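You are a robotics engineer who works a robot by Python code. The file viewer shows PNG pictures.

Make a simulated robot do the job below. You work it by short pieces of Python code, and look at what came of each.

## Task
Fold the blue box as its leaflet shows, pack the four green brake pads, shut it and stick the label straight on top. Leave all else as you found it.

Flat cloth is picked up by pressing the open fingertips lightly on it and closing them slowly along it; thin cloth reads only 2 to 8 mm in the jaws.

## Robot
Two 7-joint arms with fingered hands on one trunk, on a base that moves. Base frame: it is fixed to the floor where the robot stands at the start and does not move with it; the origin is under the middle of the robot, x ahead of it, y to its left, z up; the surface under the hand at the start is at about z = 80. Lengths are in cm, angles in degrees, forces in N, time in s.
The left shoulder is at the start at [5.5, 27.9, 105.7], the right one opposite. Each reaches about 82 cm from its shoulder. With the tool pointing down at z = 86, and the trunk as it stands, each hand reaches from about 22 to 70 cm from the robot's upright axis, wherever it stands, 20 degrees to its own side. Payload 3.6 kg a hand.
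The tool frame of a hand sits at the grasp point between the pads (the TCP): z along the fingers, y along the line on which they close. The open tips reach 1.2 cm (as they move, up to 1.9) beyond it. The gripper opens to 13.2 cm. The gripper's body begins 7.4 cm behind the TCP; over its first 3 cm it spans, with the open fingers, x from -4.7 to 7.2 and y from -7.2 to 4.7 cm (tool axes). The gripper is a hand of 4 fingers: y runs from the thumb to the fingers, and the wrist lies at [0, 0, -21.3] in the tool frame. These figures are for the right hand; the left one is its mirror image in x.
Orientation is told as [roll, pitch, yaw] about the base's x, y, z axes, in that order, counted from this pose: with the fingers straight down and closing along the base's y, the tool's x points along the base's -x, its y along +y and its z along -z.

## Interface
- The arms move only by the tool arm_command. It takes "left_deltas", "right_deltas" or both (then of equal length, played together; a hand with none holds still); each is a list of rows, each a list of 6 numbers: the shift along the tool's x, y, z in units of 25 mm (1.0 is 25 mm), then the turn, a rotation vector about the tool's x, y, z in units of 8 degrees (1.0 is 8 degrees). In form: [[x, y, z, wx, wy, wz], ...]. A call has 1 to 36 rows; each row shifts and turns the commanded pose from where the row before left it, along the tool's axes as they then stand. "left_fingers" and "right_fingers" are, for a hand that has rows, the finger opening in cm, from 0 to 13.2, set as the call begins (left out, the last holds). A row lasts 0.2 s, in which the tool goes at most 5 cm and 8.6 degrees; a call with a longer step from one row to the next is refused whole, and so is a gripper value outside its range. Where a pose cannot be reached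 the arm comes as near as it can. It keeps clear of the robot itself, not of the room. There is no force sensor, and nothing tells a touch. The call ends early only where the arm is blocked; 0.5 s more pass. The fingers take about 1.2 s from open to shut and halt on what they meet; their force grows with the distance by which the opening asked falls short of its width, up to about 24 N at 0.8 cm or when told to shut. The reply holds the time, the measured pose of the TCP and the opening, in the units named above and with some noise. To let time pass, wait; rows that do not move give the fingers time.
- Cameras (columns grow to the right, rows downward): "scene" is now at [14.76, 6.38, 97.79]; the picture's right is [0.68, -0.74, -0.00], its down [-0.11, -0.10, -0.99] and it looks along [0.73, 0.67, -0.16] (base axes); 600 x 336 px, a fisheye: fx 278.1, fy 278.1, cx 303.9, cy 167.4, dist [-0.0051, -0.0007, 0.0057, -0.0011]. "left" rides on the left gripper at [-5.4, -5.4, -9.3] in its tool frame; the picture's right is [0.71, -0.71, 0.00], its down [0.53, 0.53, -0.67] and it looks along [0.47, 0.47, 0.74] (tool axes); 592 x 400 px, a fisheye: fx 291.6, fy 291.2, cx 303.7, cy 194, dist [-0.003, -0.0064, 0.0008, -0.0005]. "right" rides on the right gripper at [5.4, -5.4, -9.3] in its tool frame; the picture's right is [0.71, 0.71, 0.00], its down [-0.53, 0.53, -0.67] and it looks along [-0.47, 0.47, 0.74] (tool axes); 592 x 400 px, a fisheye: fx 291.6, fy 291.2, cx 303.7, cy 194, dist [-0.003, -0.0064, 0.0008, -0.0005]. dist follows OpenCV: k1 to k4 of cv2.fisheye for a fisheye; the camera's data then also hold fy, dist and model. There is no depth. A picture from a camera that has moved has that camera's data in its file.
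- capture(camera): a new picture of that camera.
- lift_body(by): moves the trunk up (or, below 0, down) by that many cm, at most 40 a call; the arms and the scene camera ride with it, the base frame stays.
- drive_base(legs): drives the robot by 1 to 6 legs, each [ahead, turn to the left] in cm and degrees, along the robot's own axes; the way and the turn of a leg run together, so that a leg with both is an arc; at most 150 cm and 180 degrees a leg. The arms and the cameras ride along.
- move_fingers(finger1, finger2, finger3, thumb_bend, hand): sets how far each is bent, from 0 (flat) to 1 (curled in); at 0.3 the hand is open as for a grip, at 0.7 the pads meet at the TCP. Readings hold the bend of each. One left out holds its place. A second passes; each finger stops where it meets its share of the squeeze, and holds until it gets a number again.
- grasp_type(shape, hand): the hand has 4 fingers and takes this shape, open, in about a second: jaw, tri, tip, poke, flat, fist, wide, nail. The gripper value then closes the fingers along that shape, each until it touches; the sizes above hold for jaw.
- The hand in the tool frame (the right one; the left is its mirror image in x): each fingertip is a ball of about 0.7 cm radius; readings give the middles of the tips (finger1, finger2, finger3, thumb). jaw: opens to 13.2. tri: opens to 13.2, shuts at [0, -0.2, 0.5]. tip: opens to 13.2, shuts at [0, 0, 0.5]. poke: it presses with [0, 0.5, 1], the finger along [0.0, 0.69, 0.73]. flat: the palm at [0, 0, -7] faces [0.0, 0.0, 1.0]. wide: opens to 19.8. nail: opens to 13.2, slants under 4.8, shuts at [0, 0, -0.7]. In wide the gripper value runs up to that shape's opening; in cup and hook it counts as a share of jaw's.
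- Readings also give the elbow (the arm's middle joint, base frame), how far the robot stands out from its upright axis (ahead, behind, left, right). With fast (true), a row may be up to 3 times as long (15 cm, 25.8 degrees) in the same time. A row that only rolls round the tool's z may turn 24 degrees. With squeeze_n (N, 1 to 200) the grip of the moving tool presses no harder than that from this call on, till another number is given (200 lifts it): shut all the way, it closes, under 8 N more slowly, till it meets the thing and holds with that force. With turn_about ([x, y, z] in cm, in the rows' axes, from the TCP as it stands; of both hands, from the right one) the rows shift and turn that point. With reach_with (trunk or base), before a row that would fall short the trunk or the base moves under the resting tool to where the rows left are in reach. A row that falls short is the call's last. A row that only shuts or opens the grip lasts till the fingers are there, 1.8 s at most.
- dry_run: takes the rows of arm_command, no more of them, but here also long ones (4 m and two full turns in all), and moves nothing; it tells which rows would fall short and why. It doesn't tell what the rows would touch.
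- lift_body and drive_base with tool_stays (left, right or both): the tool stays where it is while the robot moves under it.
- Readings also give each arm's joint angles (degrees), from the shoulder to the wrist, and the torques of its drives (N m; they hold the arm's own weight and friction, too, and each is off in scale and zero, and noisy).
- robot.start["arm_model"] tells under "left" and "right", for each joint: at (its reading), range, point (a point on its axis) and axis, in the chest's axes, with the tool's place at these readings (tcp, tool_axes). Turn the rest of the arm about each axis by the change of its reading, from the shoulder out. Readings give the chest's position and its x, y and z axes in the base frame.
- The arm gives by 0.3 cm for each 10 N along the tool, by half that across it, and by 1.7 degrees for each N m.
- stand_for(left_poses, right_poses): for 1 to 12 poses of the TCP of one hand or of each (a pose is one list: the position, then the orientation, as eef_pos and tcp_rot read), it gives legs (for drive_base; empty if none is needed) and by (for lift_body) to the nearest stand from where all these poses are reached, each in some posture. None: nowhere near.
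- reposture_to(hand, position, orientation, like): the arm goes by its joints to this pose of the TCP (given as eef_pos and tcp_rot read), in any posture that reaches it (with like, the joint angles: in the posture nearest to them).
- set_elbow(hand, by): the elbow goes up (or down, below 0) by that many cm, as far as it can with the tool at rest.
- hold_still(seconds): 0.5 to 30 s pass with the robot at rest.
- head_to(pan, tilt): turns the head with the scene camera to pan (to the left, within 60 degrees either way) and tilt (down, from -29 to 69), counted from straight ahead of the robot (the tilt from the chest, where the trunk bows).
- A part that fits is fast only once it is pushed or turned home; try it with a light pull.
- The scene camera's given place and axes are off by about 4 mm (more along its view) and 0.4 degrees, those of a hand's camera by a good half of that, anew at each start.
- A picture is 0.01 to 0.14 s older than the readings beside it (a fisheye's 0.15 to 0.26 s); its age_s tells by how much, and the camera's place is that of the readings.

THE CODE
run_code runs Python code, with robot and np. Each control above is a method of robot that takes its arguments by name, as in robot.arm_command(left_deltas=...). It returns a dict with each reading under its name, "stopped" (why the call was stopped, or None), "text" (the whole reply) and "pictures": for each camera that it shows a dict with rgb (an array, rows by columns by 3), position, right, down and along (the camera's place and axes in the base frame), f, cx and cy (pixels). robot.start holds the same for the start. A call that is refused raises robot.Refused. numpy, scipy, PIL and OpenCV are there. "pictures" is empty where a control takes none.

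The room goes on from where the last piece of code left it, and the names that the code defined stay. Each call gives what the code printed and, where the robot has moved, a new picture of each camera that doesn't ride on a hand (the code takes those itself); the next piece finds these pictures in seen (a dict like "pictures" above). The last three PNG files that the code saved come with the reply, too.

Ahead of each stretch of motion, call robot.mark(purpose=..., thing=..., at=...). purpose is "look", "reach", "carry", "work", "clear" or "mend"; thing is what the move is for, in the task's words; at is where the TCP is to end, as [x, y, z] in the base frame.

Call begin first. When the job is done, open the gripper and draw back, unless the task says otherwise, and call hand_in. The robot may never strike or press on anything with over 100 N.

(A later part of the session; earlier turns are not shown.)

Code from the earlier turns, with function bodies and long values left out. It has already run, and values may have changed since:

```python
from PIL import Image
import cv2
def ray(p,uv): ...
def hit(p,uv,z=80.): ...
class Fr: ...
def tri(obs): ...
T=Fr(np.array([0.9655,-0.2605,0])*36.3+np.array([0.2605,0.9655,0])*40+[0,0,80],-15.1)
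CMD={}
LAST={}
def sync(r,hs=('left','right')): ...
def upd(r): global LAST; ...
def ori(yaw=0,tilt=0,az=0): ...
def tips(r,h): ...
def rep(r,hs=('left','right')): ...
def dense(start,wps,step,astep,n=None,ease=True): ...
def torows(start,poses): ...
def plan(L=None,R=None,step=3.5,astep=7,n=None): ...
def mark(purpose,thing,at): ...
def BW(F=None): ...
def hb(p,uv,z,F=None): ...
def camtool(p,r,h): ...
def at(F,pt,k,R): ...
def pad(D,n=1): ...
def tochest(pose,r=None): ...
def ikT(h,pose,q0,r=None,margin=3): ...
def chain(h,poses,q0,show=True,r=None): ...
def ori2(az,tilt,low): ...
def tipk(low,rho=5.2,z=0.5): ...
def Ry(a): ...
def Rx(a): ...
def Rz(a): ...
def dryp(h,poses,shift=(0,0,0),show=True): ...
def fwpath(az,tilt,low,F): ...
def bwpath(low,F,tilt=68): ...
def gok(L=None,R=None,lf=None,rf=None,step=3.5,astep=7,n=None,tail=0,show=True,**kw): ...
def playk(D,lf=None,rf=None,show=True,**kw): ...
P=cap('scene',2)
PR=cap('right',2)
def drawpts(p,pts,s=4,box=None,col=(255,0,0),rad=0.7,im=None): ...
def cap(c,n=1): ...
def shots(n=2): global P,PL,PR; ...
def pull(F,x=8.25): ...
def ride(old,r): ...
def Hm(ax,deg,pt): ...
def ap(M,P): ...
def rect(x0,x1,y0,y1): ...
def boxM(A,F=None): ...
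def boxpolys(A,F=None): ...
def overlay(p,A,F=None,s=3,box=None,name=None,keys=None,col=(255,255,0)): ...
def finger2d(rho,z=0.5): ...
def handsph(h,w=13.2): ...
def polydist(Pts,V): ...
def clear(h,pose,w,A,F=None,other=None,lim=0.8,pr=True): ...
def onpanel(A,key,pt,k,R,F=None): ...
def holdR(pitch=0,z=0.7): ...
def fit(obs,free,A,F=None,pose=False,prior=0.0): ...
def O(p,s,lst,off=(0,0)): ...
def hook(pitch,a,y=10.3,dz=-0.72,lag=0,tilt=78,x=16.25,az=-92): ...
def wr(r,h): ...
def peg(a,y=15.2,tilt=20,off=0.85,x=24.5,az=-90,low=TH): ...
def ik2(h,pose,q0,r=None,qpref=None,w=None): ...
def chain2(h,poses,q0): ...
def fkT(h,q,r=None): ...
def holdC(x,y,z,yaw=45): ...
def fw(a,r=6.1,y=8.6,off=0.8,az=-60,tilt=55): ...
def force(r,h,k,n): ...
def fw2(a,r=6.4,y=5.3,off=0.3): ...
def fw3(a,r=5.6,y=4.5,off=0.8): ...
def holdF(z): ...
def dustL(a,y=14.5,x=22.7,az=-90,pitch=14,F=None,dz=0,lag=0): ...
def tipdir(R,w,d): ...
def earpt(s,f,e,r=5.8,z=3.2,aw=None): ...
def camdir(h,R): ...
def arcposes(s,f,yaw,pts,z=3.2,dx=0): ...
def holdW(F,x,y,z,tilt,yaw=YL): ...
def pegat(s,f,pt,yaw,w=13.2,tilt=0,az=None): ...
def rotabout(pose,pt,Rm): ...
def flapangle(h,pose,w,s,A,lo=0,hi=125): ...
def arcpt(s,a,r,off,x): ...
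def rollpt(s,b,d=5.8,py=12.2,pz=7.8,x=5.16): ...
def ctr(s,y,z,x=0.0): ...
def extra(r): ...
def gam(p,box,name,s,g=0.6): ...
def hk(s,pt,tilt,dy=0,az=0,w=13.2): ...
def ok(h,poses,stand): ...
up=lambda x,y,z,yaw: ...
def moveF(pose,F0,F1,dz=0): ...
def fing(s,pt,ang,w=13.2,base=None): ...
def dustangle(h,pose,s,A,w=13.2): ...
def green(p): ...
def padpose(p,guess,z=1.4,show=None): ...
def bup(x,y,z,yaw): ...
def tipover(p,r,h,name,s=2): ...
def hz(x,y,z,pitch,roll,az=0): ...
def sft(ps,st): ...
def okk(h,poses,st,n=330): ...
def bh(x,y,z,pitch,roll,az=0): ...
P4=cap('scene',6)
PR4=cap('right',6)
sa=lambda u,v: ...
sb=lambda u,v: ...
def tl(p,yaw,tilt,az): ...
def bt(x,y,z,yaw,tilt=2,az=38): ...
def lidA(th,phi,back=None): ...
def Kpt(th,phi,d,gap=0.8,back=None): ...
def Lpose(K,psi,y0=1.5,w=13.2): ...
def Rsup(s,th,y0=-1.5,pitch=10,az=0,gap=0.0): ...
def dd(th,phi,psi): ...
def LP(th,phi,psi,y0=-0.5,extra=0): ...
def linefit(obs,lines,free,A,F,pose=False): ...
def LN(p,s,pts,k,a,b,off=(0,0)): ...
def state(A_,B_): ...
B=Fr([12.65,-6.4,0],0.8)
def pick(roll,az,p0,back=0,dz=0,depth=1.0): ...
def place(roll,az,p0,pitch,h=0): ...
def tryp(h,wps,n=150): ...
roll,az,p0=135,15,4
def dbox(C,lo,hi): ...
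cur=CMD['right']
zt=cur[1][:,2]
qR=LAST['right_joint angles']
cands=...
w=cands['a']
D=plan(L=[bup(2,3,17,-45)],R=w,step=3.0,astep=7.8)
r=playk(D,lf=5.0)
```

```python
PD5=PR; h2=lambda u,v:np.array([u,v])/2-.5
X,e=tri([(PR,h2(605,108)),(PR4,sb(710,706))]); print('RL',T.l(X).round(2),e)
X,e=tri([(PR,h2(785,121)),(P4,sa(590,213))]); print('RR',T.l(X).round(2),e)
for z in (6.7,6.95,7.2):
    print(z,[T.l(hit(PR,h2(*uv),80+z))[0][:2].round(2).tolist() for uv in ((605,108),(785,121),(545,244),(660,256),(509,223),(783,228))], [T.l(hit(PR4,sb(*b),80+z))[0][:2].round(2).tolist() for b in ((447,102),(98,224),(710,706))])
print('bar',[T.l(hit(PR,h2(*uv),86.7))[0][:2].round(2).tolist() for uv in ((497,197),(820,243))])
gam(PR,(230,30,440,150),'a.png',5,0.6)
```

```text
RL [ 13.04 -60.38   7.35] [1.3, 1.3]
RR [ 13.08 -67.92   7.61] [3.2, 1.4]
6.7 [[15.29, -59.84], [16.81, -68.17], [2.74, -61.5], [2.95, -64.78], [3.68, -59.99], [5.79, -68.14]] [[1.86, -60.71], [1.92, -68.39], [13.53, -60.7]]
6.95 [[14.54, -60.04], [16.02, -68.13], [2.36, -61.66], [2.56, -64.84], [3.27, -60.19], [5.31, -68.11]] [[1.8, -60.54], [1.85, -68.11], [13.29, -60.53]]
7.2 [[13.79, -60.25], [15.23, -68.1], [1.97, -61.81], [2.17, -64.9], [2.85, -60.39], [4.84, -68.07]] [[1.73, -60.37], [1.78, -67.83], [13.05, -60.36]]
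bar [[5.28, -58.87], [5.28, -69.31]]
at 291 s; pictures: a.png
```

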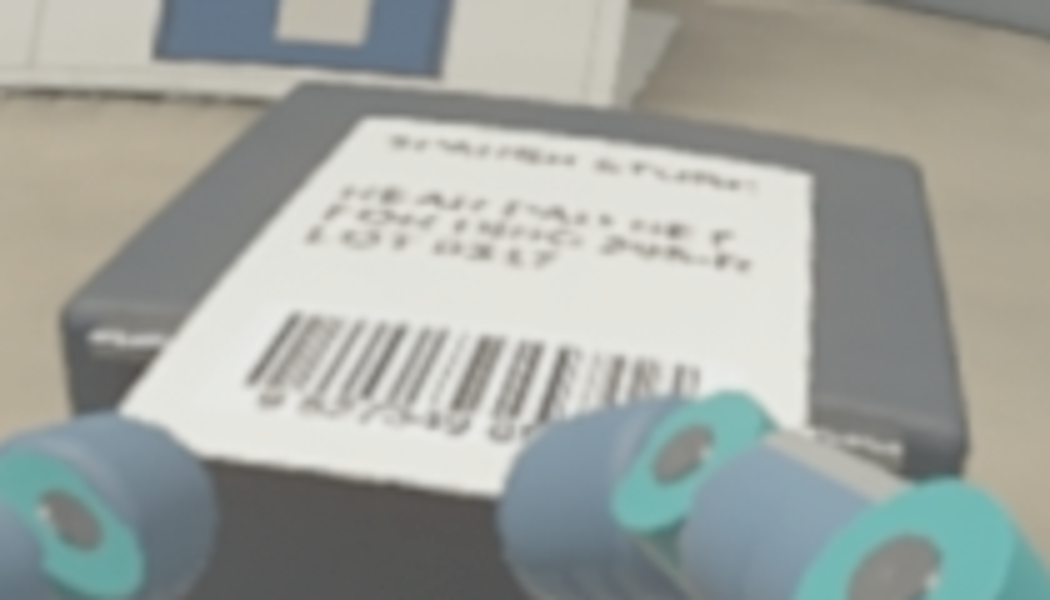

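```python
LX,LY,LZ=1.72,-64.25,7.35
g=pick(roll,az,p0,depth=1.15); g=(g[0]-[0,-0.12,0.1],g[1])
a=pick(roll,az,p0,2.0,depth=1.15); a=(a[0]-[0,-0.12,0.1],a[1])
r=gok(R=[a,g],step=1.2)
shots(4)
Image.fromarray(PR['rgb']).resize((1184,800),Image.LANCZOS).save('r.png'); gam(P,(500,150,600,270),'s.png',8,0.7)
print(tips(r,'right').round(2))
```

```text
t 292.5 stopped: None chest z 119.69
  left pos [14.57 -3.34 17.04] err [-0.04  0.03  0.04] rot err [-0.21 -0.36 -0.1 ] w 5.07 q [ 78.  50. -73. 101. -92.  86. -68.] tau [14.64  4.72  4.65  0.72  0.04  0.06 -0.11] elb [ 0.28 21.68 40.36]
  right pos [  2.33 -64.25   7.21] err [-0.06  0.01 -0.07] rot err [-0.03 -0.34 -0.17] w 4.04 q [  40.   83. -121.  112.  -86.  -82.  -69.] tau [ 3.64  8.4   0.14  0.88 -0.24 -0.86  0.06] elb [-18.89 -79.26  36.1 ]
[[  3.38 -65.84   8.99]
 [  3.12 -65.93   5.31]
 [  2.2  -62.39   5.33]
 [  2.43 -62.25   9.04]]
at 293 s; pictures: scene, r.png, s.png
```

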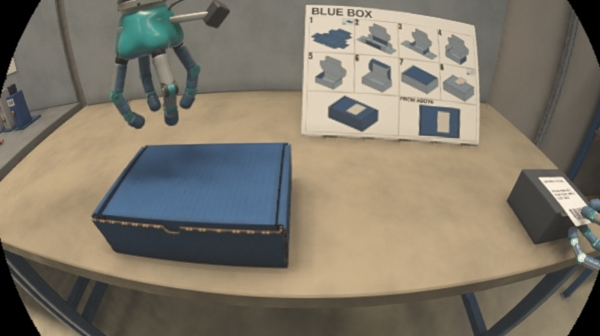

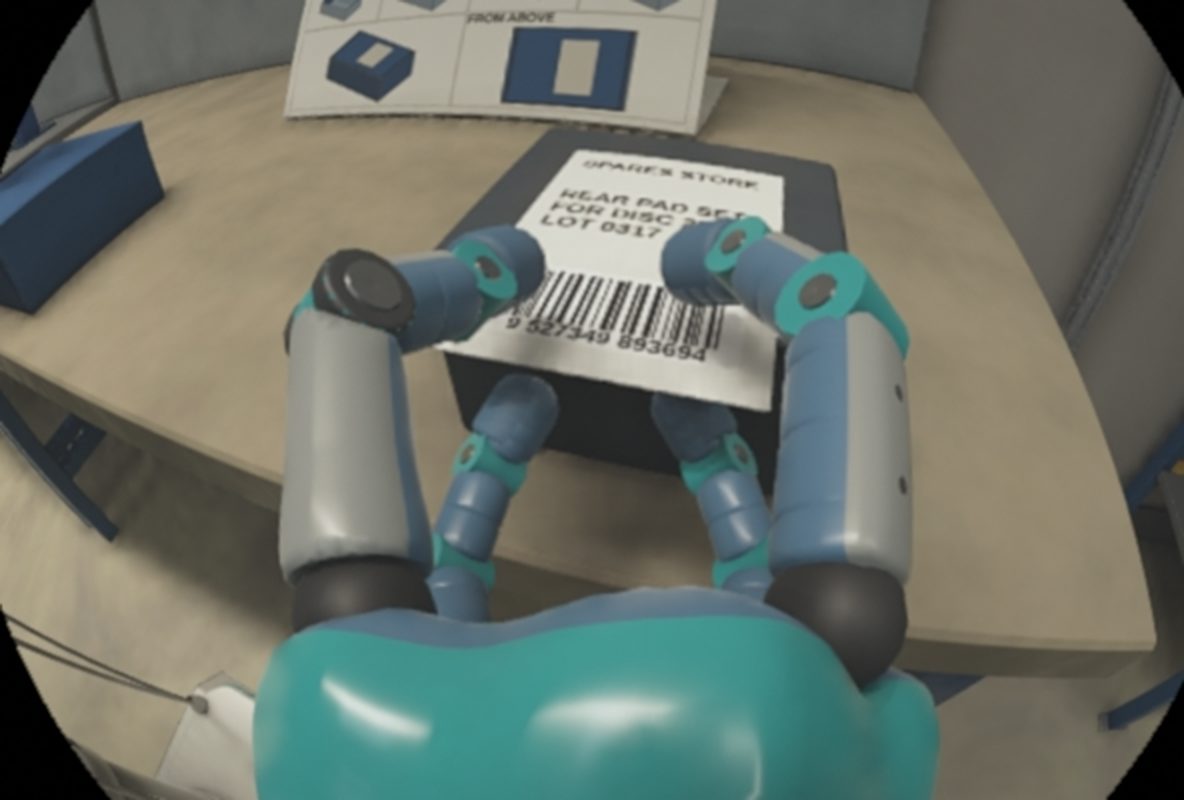

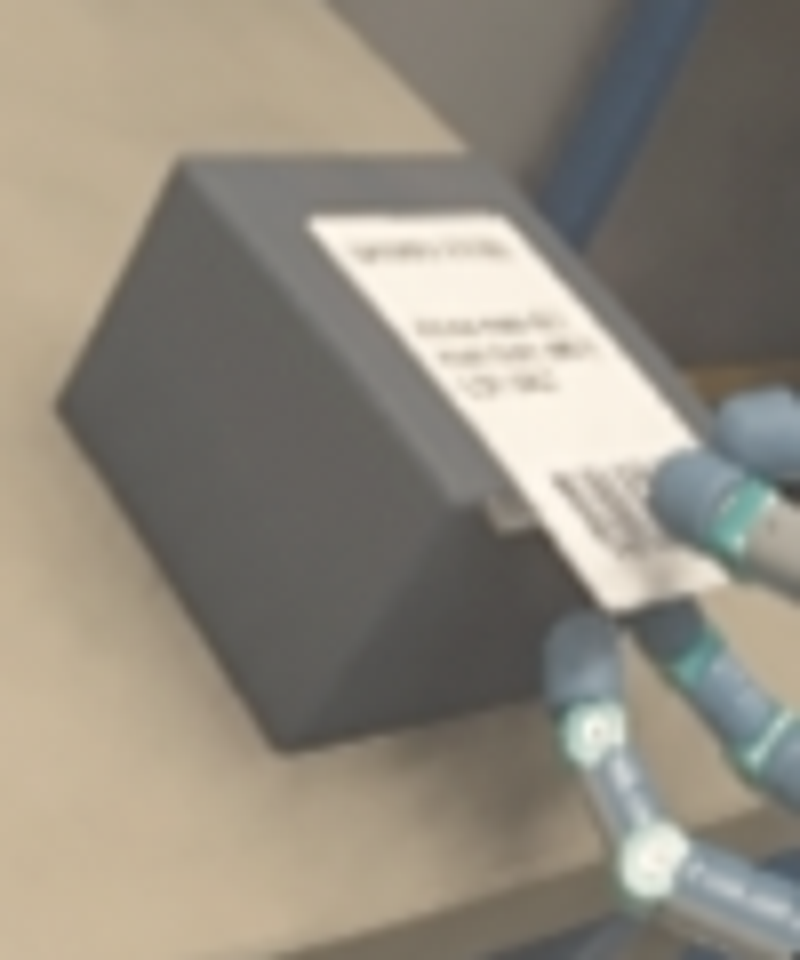

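```python
PD6=PR
for nm,ob in (('FL',[(PR,h2(436,347)),(PR4,sb(447,102))]),('FR',[(PR,h2(770,411)),(PR4,sb(98,224))]),('RL',[(PR,h2(576,149)),(PR4,sb(710,706))])):
    X,e=tri(ob); print(nm,T.l(X).round(2),e)
mark('work','label',g[0])
r=gok(R=[g],rf=0,n=1)
shots(4)
Image.fromarray(PR['rgb']).resize((1184,800),Image.LANCZOS).save('r.png'); gam(P,(500,150,600,270),'s.png',8,0.7)
print(tips(r,'right').round(2))
```

```text
FL [  1.78 -60.39   7.25] [1.7, 1.1]
FR [  1.72 -67.6    7.39] [0.4, 0.2]
RL [ 12.82 -60.19   7.45] [0.1, 0.1]
t 294.4 stopped: None chest z 119.69
  left pos [14.57 -3.34 17.04] err [-0.04  0.03  0.04] rot err [-0.21 -0.36 -0.1 ] w 5.07 q [ 78.  50. -73. 101. -92.  86. -68.] tau [14.73  5.14  4.59  0.68  0.04  0.05 -0.12] elb [ 0.28 21.68 40.36]
  right pos [  2.34 -64.23   7.25] err [-0.05  0.03 -0.03] rot err [-0.1  -0.44 -0.2 ] w 0.43 q [  40.   83. -121.  112.  -86.  -82.  -69.] tau [ 2.92  8.   -0.44  0.82 -0.11 -0.33  0.12] elb [-18.89 -79.26  36.1 ]
[[  2.95 -64.76   7.97]
 [  2.96 -64.41   6.9 ]
 [  2.82 -63.6    6.71]
 [  2.61 -63.38   7.98]]
at 294 s; pictures: scene, r.png, s.png
```

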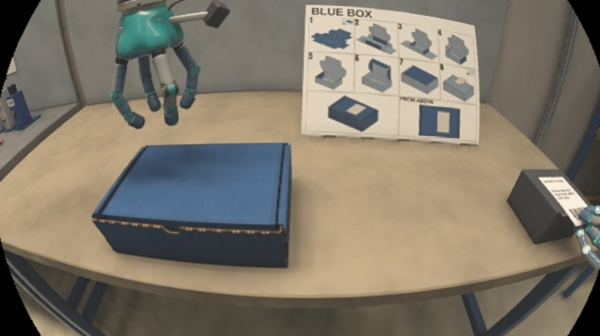

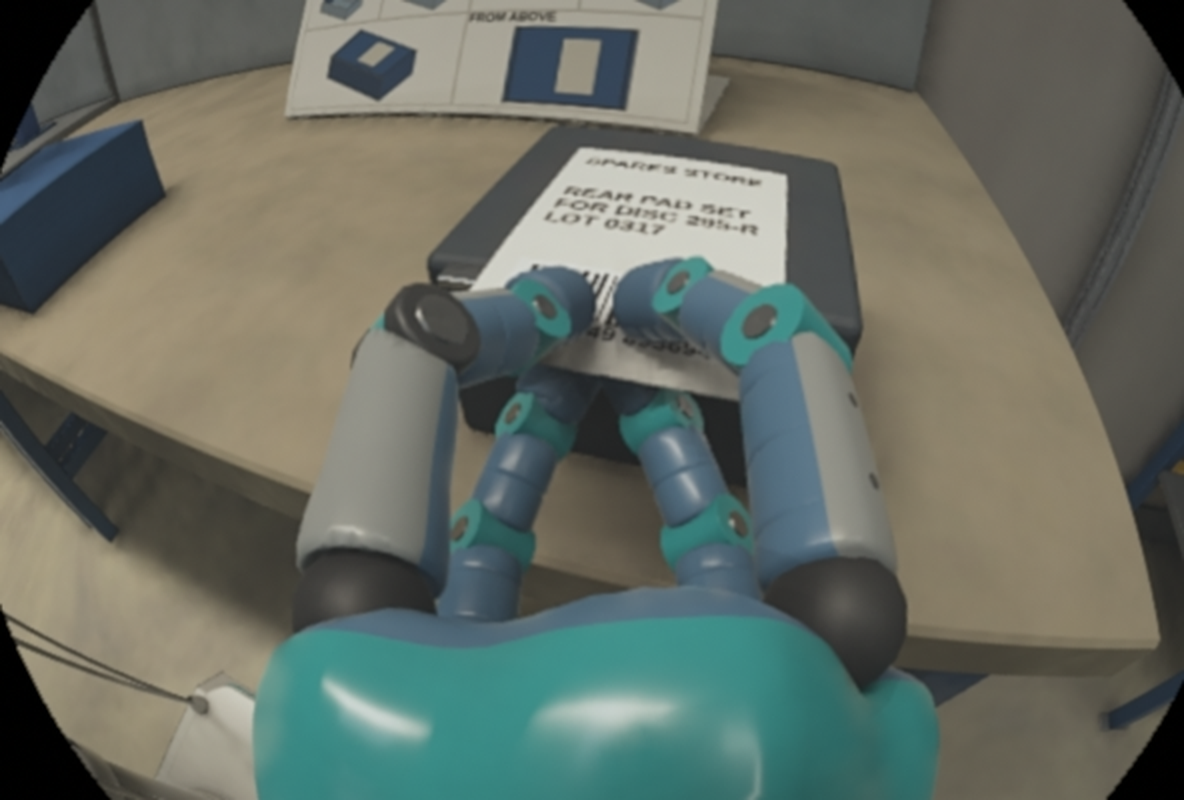

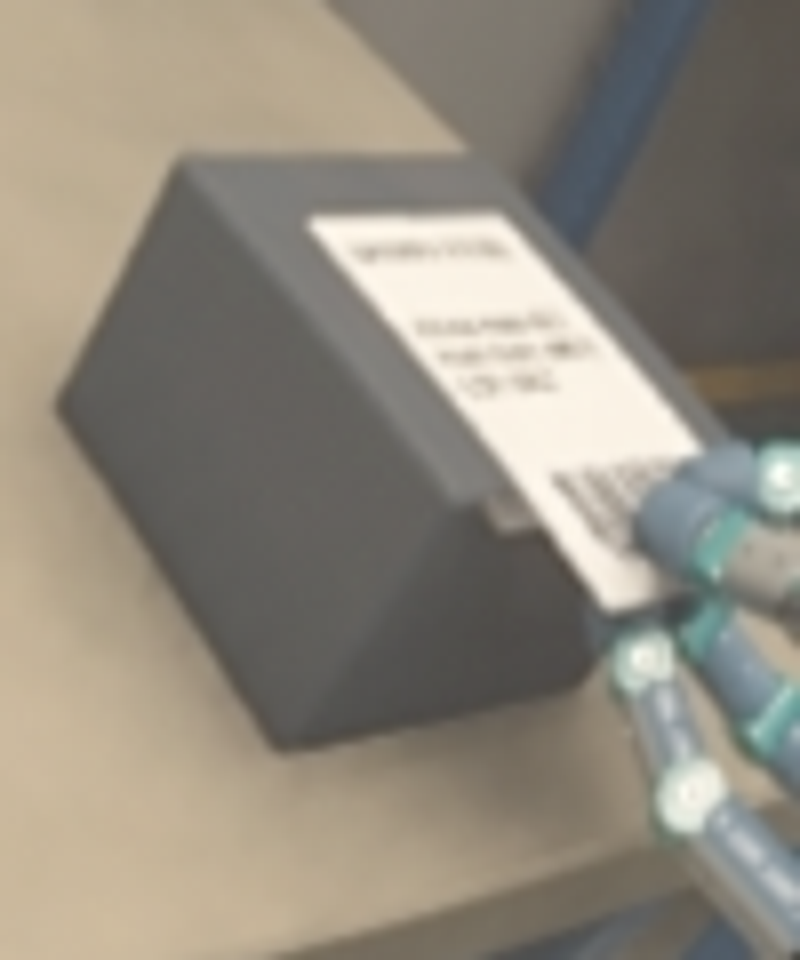

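```python
G0=CMD['right']
mark('work','label',G0[0]+[-0.8,0,2.0])
r=gok(R=[(G0[0]+[-0.8,0,2.0],G0[1])],step=0.6)
shots(4)
Image.fromarray(PR['rgb']).resize((1184,800),Image.LANCZOS).save('r.png'); gam(P,(500,150,600,270),'s.png',8,0.7)
print(tips(r,'right').round(2))
```

```text
t 295.7 stopped: None chest z 119.69
  left pos [14.58 -3.35 17.04] err [-0.03  0.02  0.04] rot err [-0.21 -0.36 -0.1 ] w 5.07 q [ 78.  50. -73. 101. -92.  86. -68.] tau [14.65  5.09  4.61  0.7   0.05  0.05 -0.11] elb [ 0.28 21.68 40.36]
  right pos [  1.51 -64.23   9.22] err [-0.08  0.03 -0.06] rot err [-0.03 -0.34 -0.07] w 0.48 q [  40.   87. -121.  116.  -87.  -81.  -70.] tau [ 3.01  8.89 -0.03  1.35 -0.38 -0.87  0.11] elb [-19.56 -79.42  38.13]
[[  1.95 -64.63   9.69]
 [  2.13 -64.41   8.87]
 [  1.8  -63.63   8.72]
 [  1.64 -63.73   9.59]]
at 296 s; pictures: scene, r.png, s.png
```

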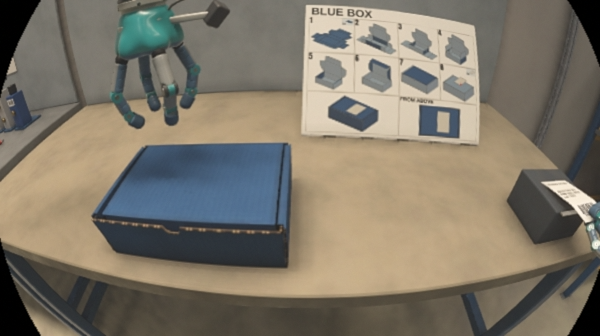

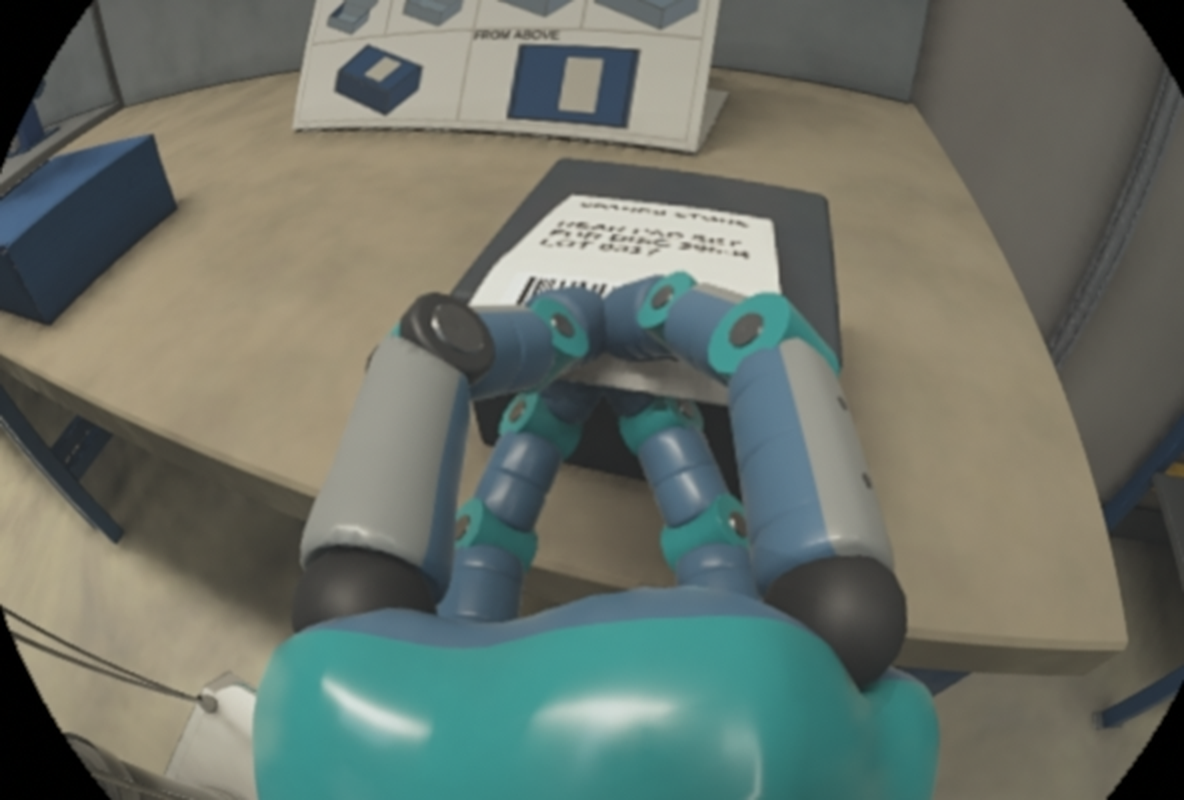

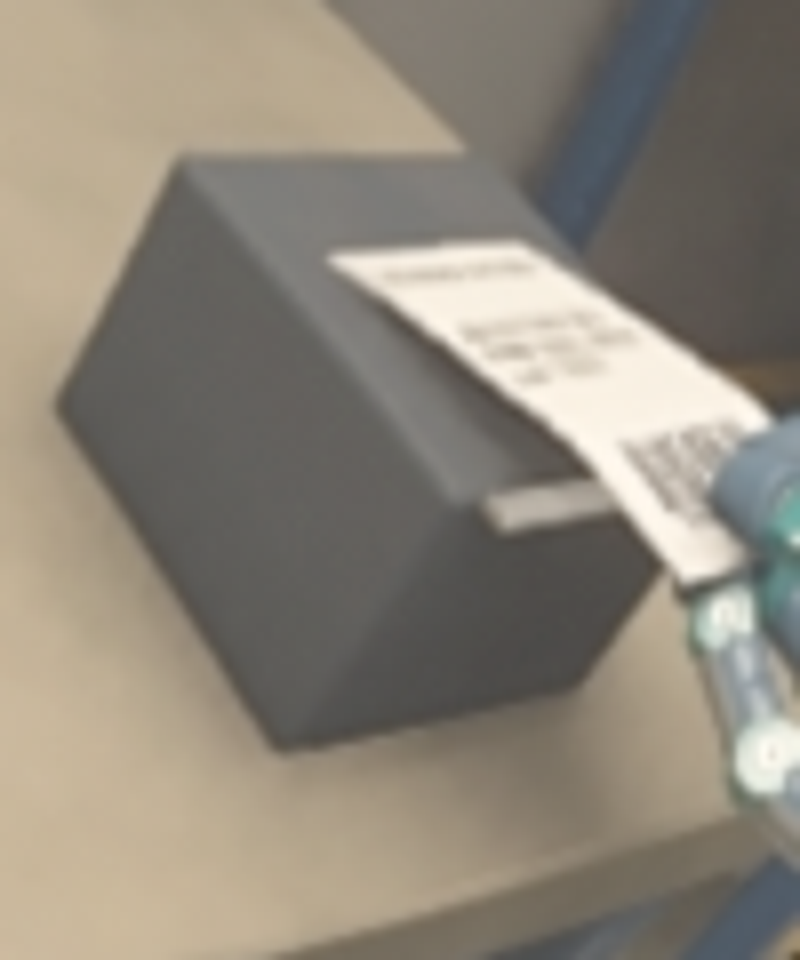

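```python
Rl=CMD['right'][1]
w=[(np.array([2.2,-64,12.2]),Rl),(np.array([6.5,-59,13.3]),Rl),(np.array([9,-49,13.3]),Rl),(np.array([9,-31,13.8]),Rl)]
chain2('right',w,LAST['right_joint angles'])
mark('carry','label',B.w([-4.5,-1.9,11]))
r=gok(R=w,step=3.0)
print([l for l in r['text'].split('\n') if 'short' in l])
shots(4)
Image.fromarray(PR['rgb']).resize((1184,800),Image.LANCZOS).save('r.png'); Image.fromarray(P['rgb']).resize((1200,672),Image.LANCZOS).save('s.png')
print(tips(r,'right').round(2))
```

```text
[  8.  94. -79. 122. -90. -65. -71.] err 0.00 elb [-26. -81.  39.]
    [  3.  87. -62. 126. -80. -54. -84.] err 0.00 elb [-26. -80.  36.]
    [  10.   70.  -62.  130.  -64.  -53. -111.] err 0.00 elb [-23. -78.  27.]
    [  27.   38.  -78.  127.  -53.  -74. -138.] err 0.00 elb [-14. -65.  17.]
t 298.8 stopped: None chest z 119.72
  left pos [14.59 -3.35 17.03] err [-0.02  0.02  0.03] rot err [-0.21 -0.36 -0.1 ] w 5.07 q [ 78.  50. -73. 101. -92.  86. -68.] tau [14.44  4.74  4.65  0.62  0.05  0.06 -0.12] elb [ 0.28 21.68 40.36]
  right pos [  8.87 -31.01  13.79] err [-0.13 -0.01 -0.01] rot err [-0.12 -0.38  0.23] w 0.39 q [  51.   38. -102.  127.  -46.  -94. -121.] tau [ 8.44  2.52  2.19  3.13 -0.68 -0.23  0.11] elb [ -3.87 -62.76  24.2 ]
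[]
[[  9.31 -31.41  14.26]
 [  9.41 -31.22  13.44]
 [  9.16 -30.42  13.29]
 [  9.16 -30.41  14.14]]
at 299 s; pictures: scene, r.png, s.png
```

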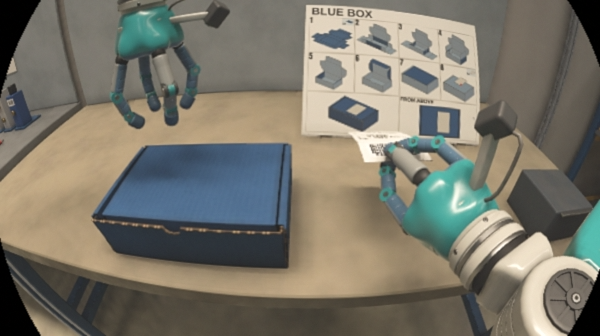

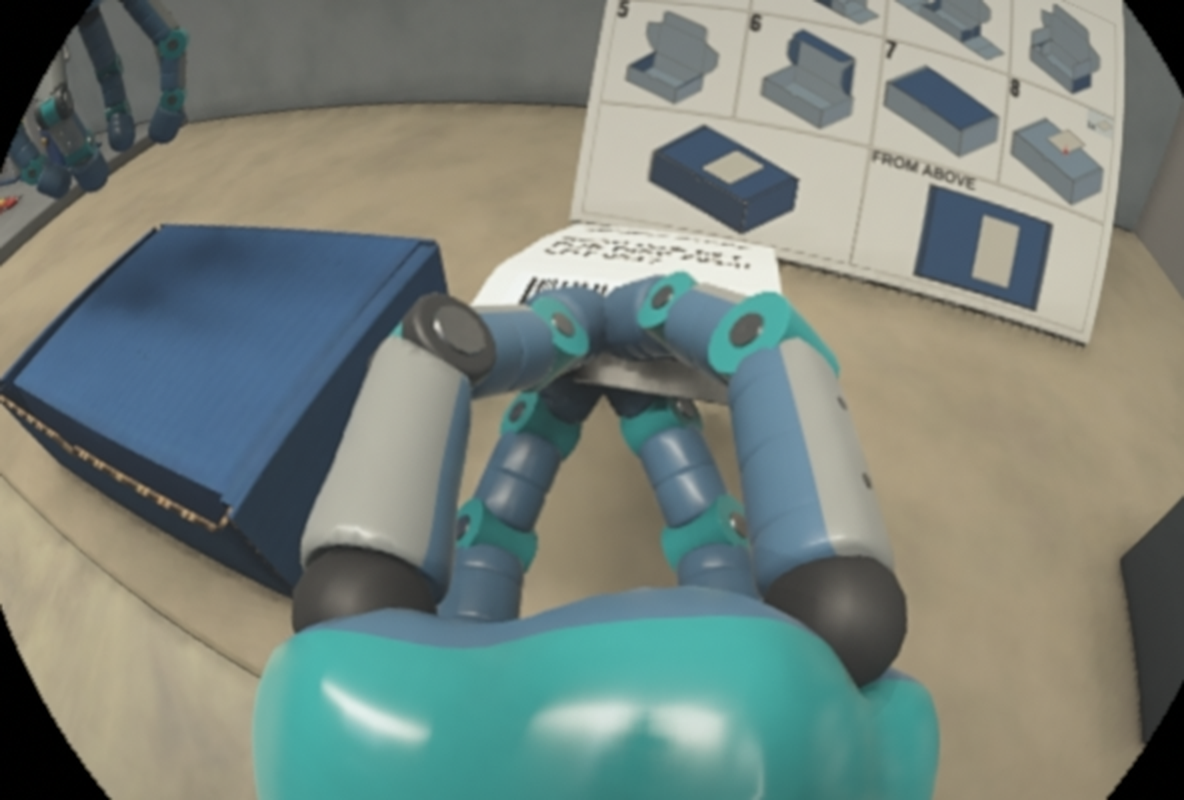

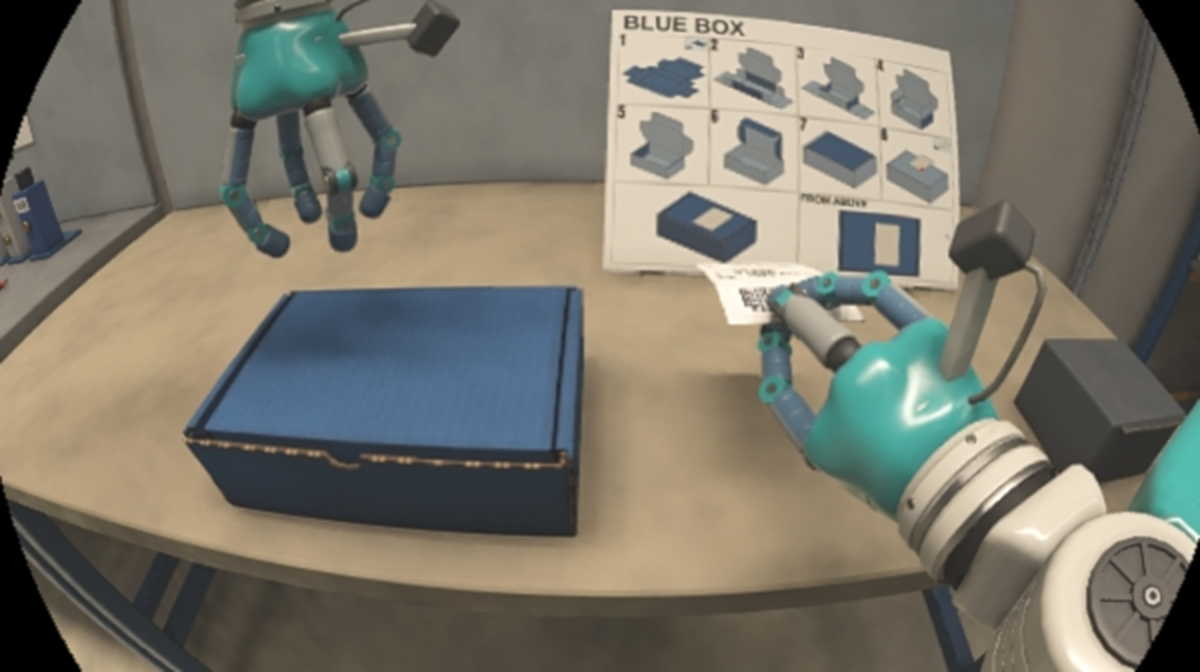

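```python
P7=cap('scene',8); PR7=cap('right',8); PL7=cap('left',4)
gam(P7,(335,115,445,175),'a.png',10,1.2)
gam(PR7,(215,95,415,215),'b.png',6,1.3)
gam(PR7,(425,35,565,170),'c.png',8,1.0)
```

```text
at 299 s; pictures: a.png, b.png, c.png
```

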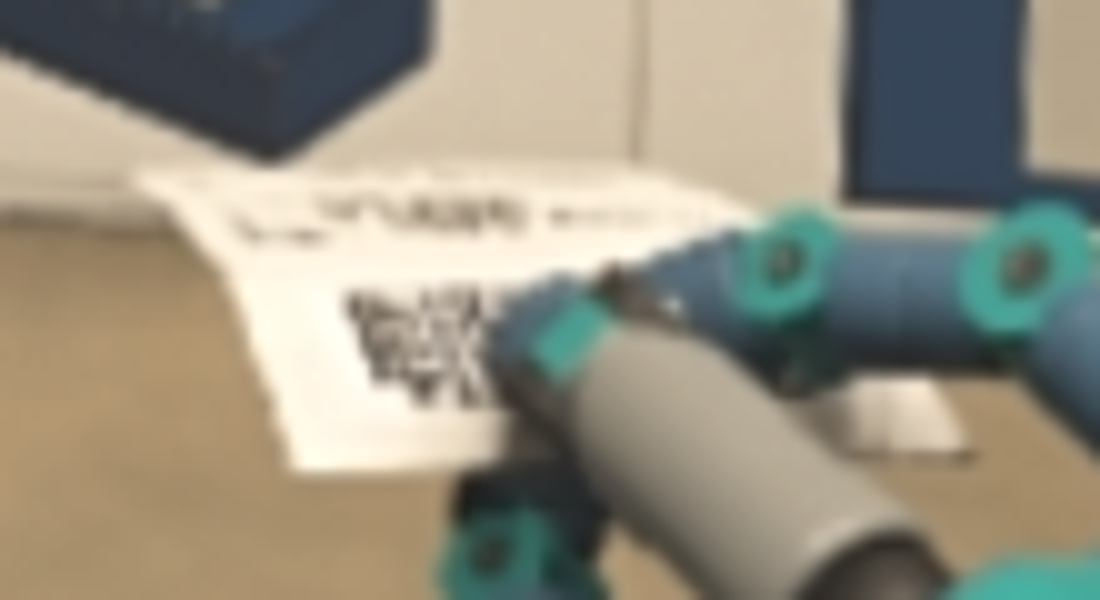

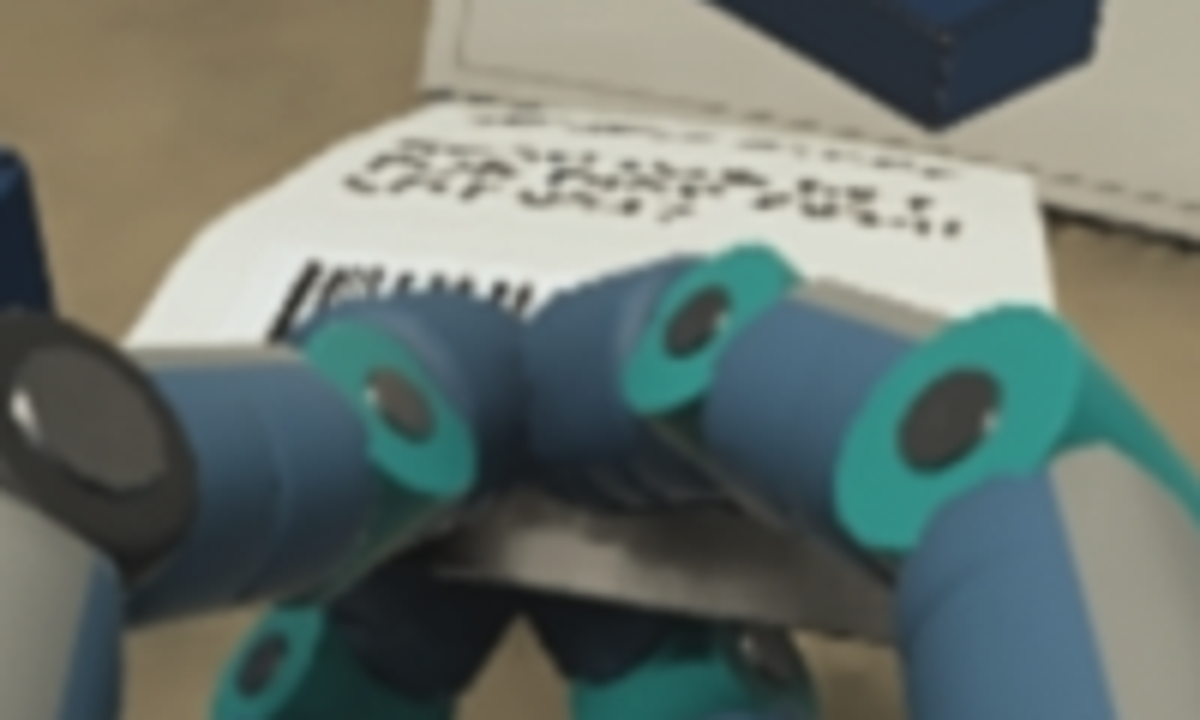

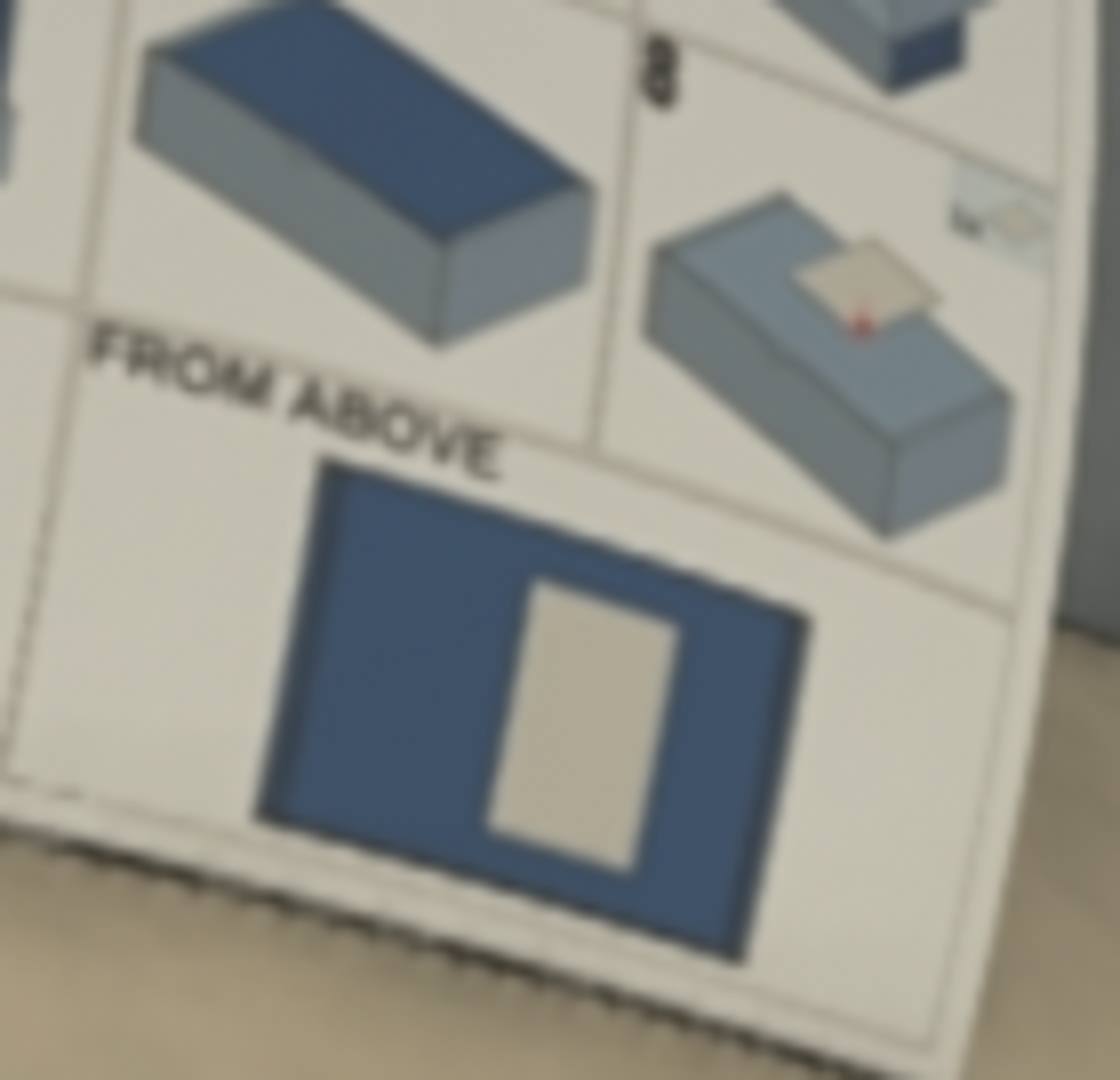

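```python
def und(p,uv):
    d=ray(p,np.array(uv,float))[0]; Rc=np.array([p['right'],p['down'],p['along']]); c=Rc@d; return c[:2]/c[2]
cc=lambda u,v:np.array([425+u/8-.5,35+v/8-.5])
src=np.array([und(PR7,cc(*q)) for q in ((322,455),(812,618),(745,967),(252,820))],np.float32)
Hh=cv2.getPerspectiveTransform(src,np.array([(8.2,12.5),(8.2,-12.5),(-8.2,-12.5),(-8.2,12.5)],np.float32))
lab=cv2.perspectiveTransform(np.array([[und(PR7,cc(*q)) for q in ((534,577),(680,627),(634,874),(487,826))]],np.float32),Hh)[0]; print(lab.round(2),lab.mean(0))
ca=lambda u,v:np.array([335+u/10-.5,115+v/10-.5]); cb=lambda u,v:np.array([215+u/6-.5,95+v/6-.5])
for nm,a,b in (('k1',(222,268),(205,235)),('k2',(165,200),(345,140)),('farL',(135,180),(432,103)),('farR',(655,170),(1030,175))):
    X,e=tri([(P7,ca(*a)),(PR7,cb(*b))]); print(nm,T.l(X).round(2),e)
print('near',[T.l(hit(P7,ca(*a),80+13.75))[0].round(2) for a in ((293,473),(972,457))])
print('near r',[T.l(hit(PR7,cb(*a),80+13.75))[0].round(2) for a in ((440,573),(890,640),(130,345),(205,235))])
gam(P7,(80,130,310,280),'a.png',5,0.6); gam(PR7,(0,100,240,310),'b.png',5,0.6); gam(PL7,(0,0,592,400),'c.png',2,0.7)
```

```text
[[ 5.71  1.84]
 [ 5.67 -5.72]
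 [-5.74 -5.78]
 [-5.63  1.81]] [ 0.   -1.96]
k1 [ 12.16 -26.95  13.28] [0.5, 1.1]
k2 [ 15.78 -26.92  12.17] [0.6, 1.2]
farL [ 18.54 -27.    11.05] [1.2, 2.1]
farR [ 18.61 -34.44  11.36] [1.0, 1.9]
near [array([  7.32, -26.86,  13.75]), array([  7.75, -34.37,  13.75])]
near r [array([  8.18, -30.48,  13.75]), array([  8.38, -33.54,  13.75]), array([ 10.  , -27.29,  13.75]), array([ 11.62, -27.24,  13.75])]
at 299 s; pictures: a.png, b.png, c.png
```

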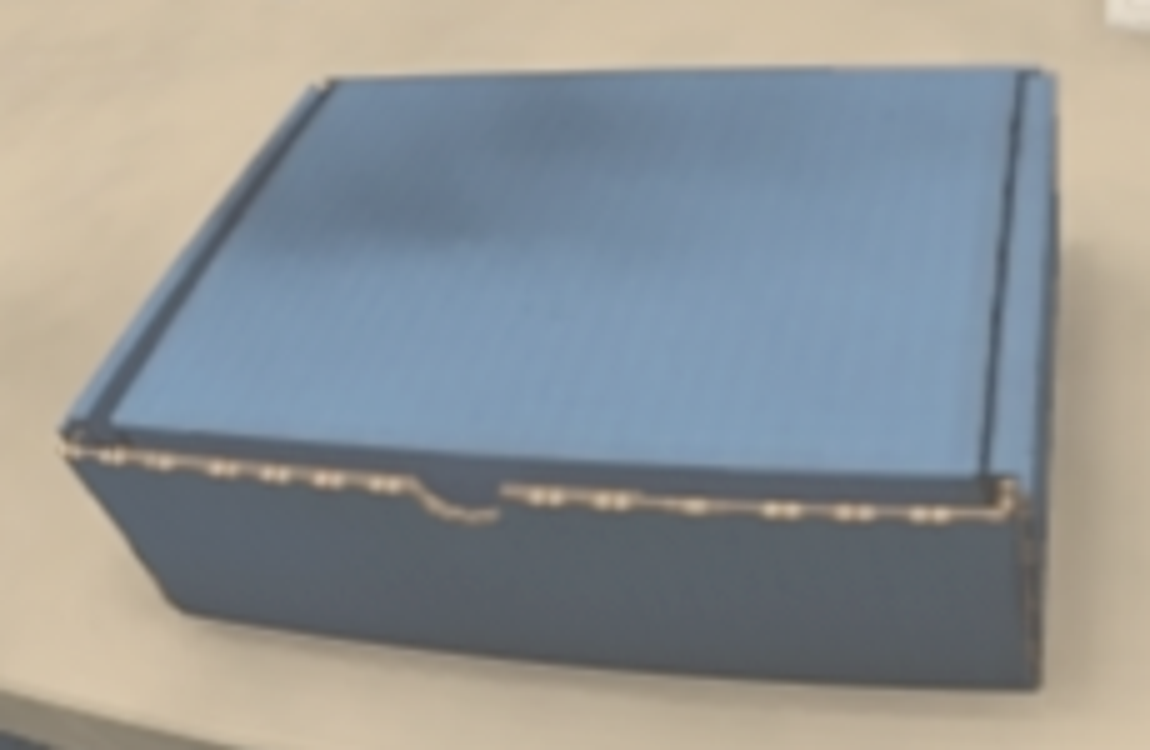

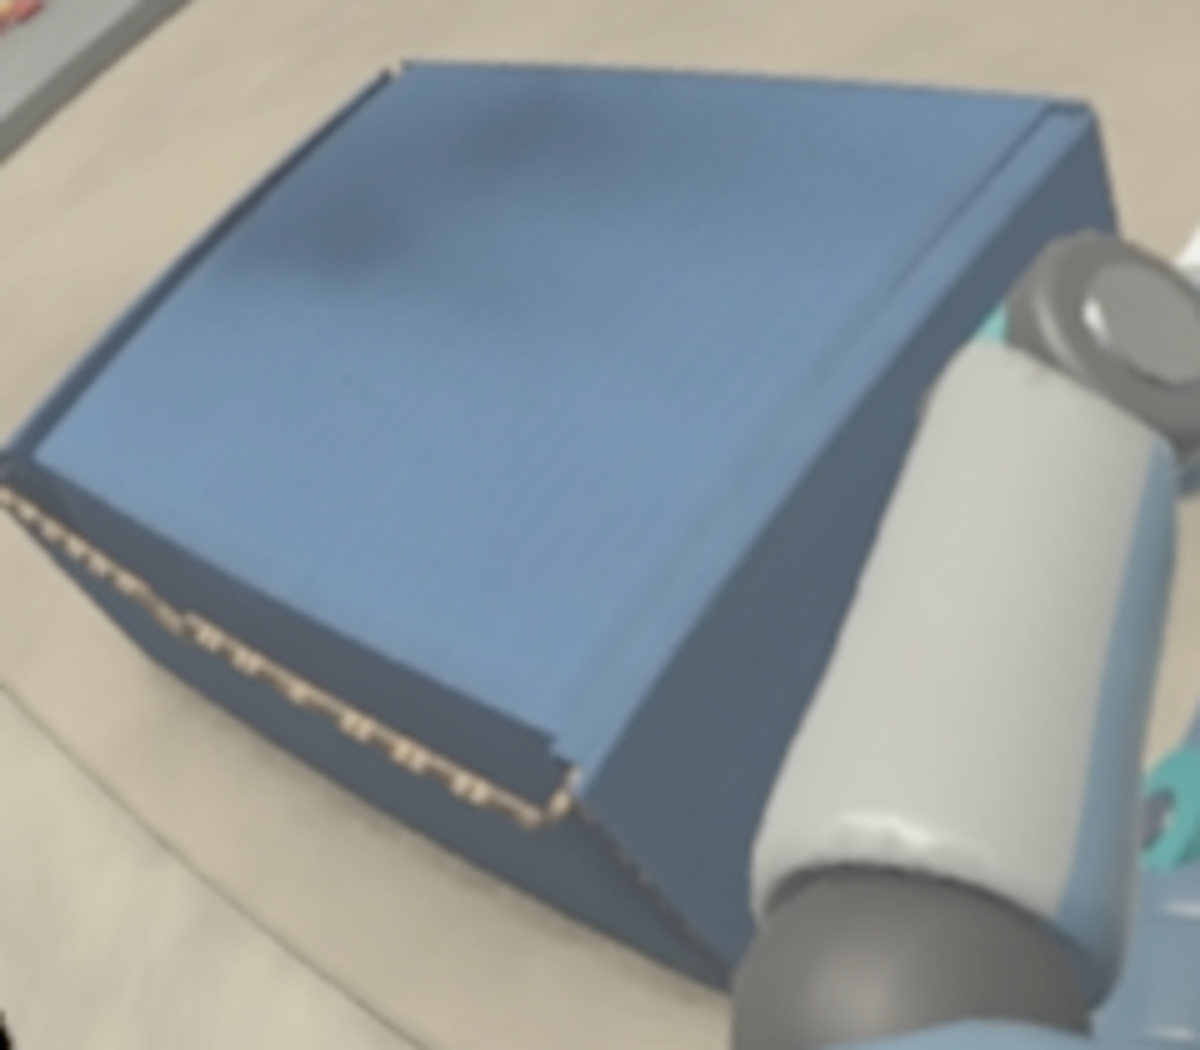

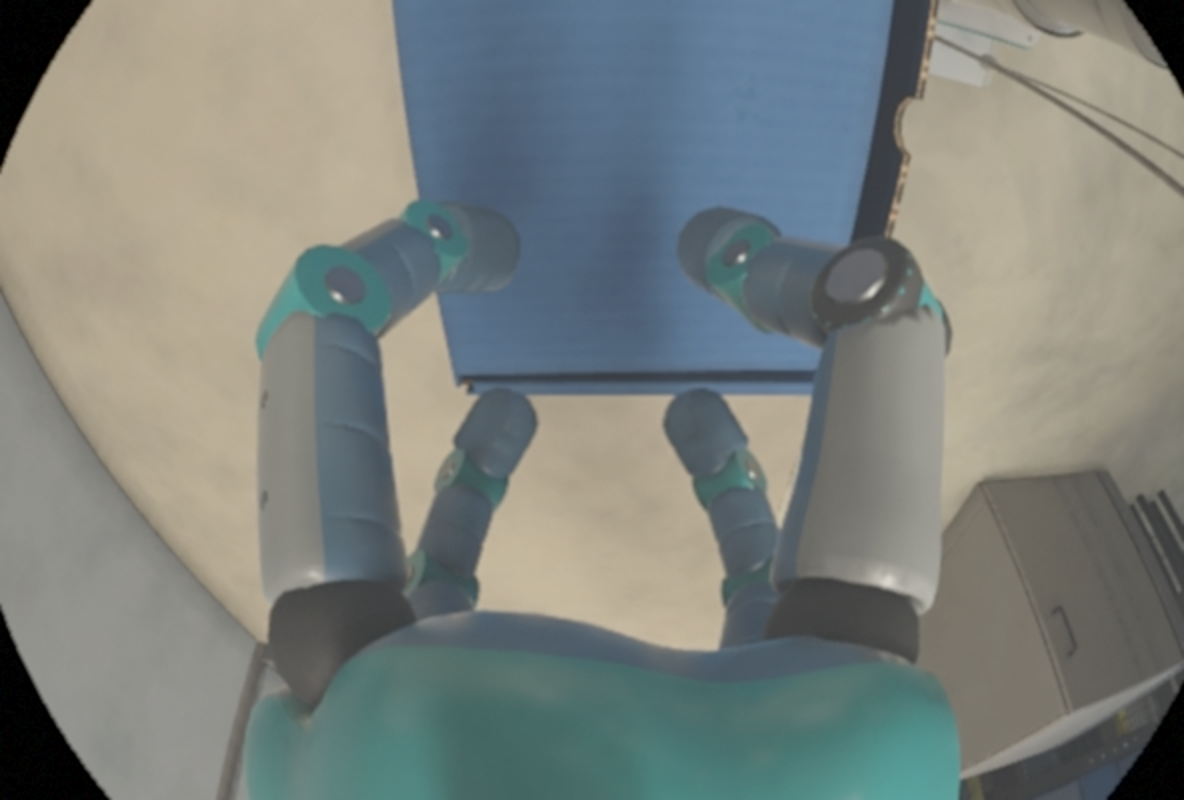

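```python
s5=lambda u,v:np.array([80+u/5-.5,130+v/5-.5]); r5=lambda u,v:np.array([u/5-.5,100+v/5-.5])
LC=[]
for nm,a,b in (('RL',(335,78),(405,62)),('RR',(1017,69),(1048,102)),('FR',(980,476),(555,738)),('FL',(110,419),(33,457))):
    X,e=tri([(P7,s5(*a)),(PR7,r5(*b))]); LC.append(T.l(X)); z=7.65 if nm[0]=='R' else 7.1
    print(nm,T.l(X).round(2),e,'scene',T.l(hit(P7,s5(*a),80+z))[0][:2].round(2),'right',T.l(hit(PR7,r5(*b),80+z))[0][:2].round(2))
LC=np.array(LC); c=LC.mean(0); ex=(LC[0]+LC[1]-LC[2]-LC[3])/2; ey=(LC[0]+LC[3]-LC[1]-LC[2])/2
print(c,ex,ey,np.degrees(np.arctan2(ex[1],ex[0])),np.degrees(np.arctan2(-ey[0],ey[1])))
print('left cam',[T.l(hit(PL7,h2(*uv),80+z))[0][:2].round(2) for uv,z in (((392,0),7.65),((456,376),7.65),((893,0),7.1),((855,230),7.1),((640,373),7.4),((810,370),7.2))])
```

```text
RL [21.46  5.6   7.43] [0.1, 0.1] scene [21.07  5.31] right [21.16  5.04]
RR [ 21.25 -17.87   7.6 ] [0.8, 1.2] scene [ 20.94 -17.91] right [ 21.39 -17.8 ]
FR [  5.45 -18.     7.18] [2.1, 3.2] scene [  5.24 -18.1 ] right [  5.68 -17.68]
FL [5.59 5.35 6.8 ] [0.1, 0.1] scene [5.32 4.99] right [5.49 4.61]
[13.44 -6.23  7.25] [15.84  0.19  0.52] [ 0.18 23.41 -0.27] 0.6934642389617853 -0.4299756249418501
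left cam [array([ 21.4 , -10.48]), array([21.1 ,  4.89]), array([  5.43, -11.11]), array([ 5.24, -2.23]), array([13.2 ,  4.83]), array([5.63, 4.66])]
at 299 s; pictures: none, as the robot has not moved
```

```python
R0l=CMD['right'][1]
def rp(tcp,dl): return (np.array(tcp,float),Rz(0.2)@Ry(dl)@R0l)
hov=rp([9.2,-8.6,12.9],8); touch=rp([9.2,-8.6,11.7],8); fin=rp([8.55,-8.6,10.2],22)
def lpress(xr,z,psi,w=5.07,y=-8.3):
    R=ori(-45,psi,0); k=ori(-45).T@np.array([(w/2+0.7)*0.7071,0,-0.5]); return (np.array([xr,y,z])-R@k,R)
Lh=lpress(17.6,14.0,-10); Lp1=lpress(16.9,8.0,-14)
Bc=Fr([12.7,-6.35,0],0.2); Ac=lidA(92,83); Ac['front']=86
Rw=[rp([9,-22,14],3),rp([9.2,-12,13.8],7),hov]
for nm,pr_,pl,w_ in (('hov',hov,Lh,0.4),('touch',touch,Lh,0.4),('fin',fin,Lp1,0.4),('open',fin,Lp1,2.0)):
    print(nm,end=''); clear('right',pr_,w_,Ac,Bc,other=('left',pl,5.07),lim=1.0)
D=plan(L=[Lh],R=Rw,step=2.6,astep=5)
LL=D['left']+[Lh,lpress(17.2,11,-13),Lp1]; RR=D['right']+[touch,fin,fin]
print(robot.dry_run(left_deltas=torows(CMD['left'],LL),right_deltas=torows(CMD['right'],RR))['text'][:300])
chain2('right',Rw+[fin],LAST['right_joint angles']);
for pl,pr_ in zip(D['left'],D['right']): clear('right',pr_,0.4,Ac,Bc,other=('left',pl,5.07),lim=1.5)
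```

```text
hov   OTHER thmid/f1mid:1.7
touch   OTHER thmid/f1mid:2.3
fin   front/f3mid:0.7 front/f3prox:0.7 lid/f2mid:0.7 lid/f2prox:0.7 tuck/f2mid:0.7 tuck/f2prox:0.7 front/f2prox:0.8 lid/f2dist:0.9 front/f2mid:1.0
open   lid/f2mid:0.1 lid/f2dist:0.2 front/f3mid:0.5 front/f3prox:0.5 lid/f2prox:0.5 tuck/f2mid:0.5 tuck/f2prox:0.5 front/f2prox:0.6 lid/f3mid:0.6
every row is in reach
left fingertips at the last pose, as now bent (base frame): [[59.0, 14.6, 88.1], [60.3, 18.9, 88.1], [56.0, 20.0, 89.1], [54.8, 15.7, 89.2]]
right fingertips at the last pose, as now bent (base frame): [[51.8, 18.2, 90.4], [51.6, 18.4, 89.6], [51.6, 19.2, 89.6], [51.8, 19.1, 90
    [  38.   22.  -84.  118.  -45.  -86. -139.] err 0.00 elb [ -8. -56.  17.]
    [  45.    5.  -84.  103.  -36.  -89. -139.] err 0.00 elb [ -6. -46.  17.]
    [  48.   -1.  -85.   95.  -33.  -89. -135.] err 0.00 elb [ -6. -43.  18.]
    [  60.    0.  -90.   96.   -9.  -92. -123.] err 0.00 elb [ -2. -42.  23.]
   
   
   
   
   
   
   OTHER thmid/thdist:2.2
   OTHER thmid/f1dist:1.4
   OTHER thmid/f1mid:1.7
at 299 s; pictures: scene
```

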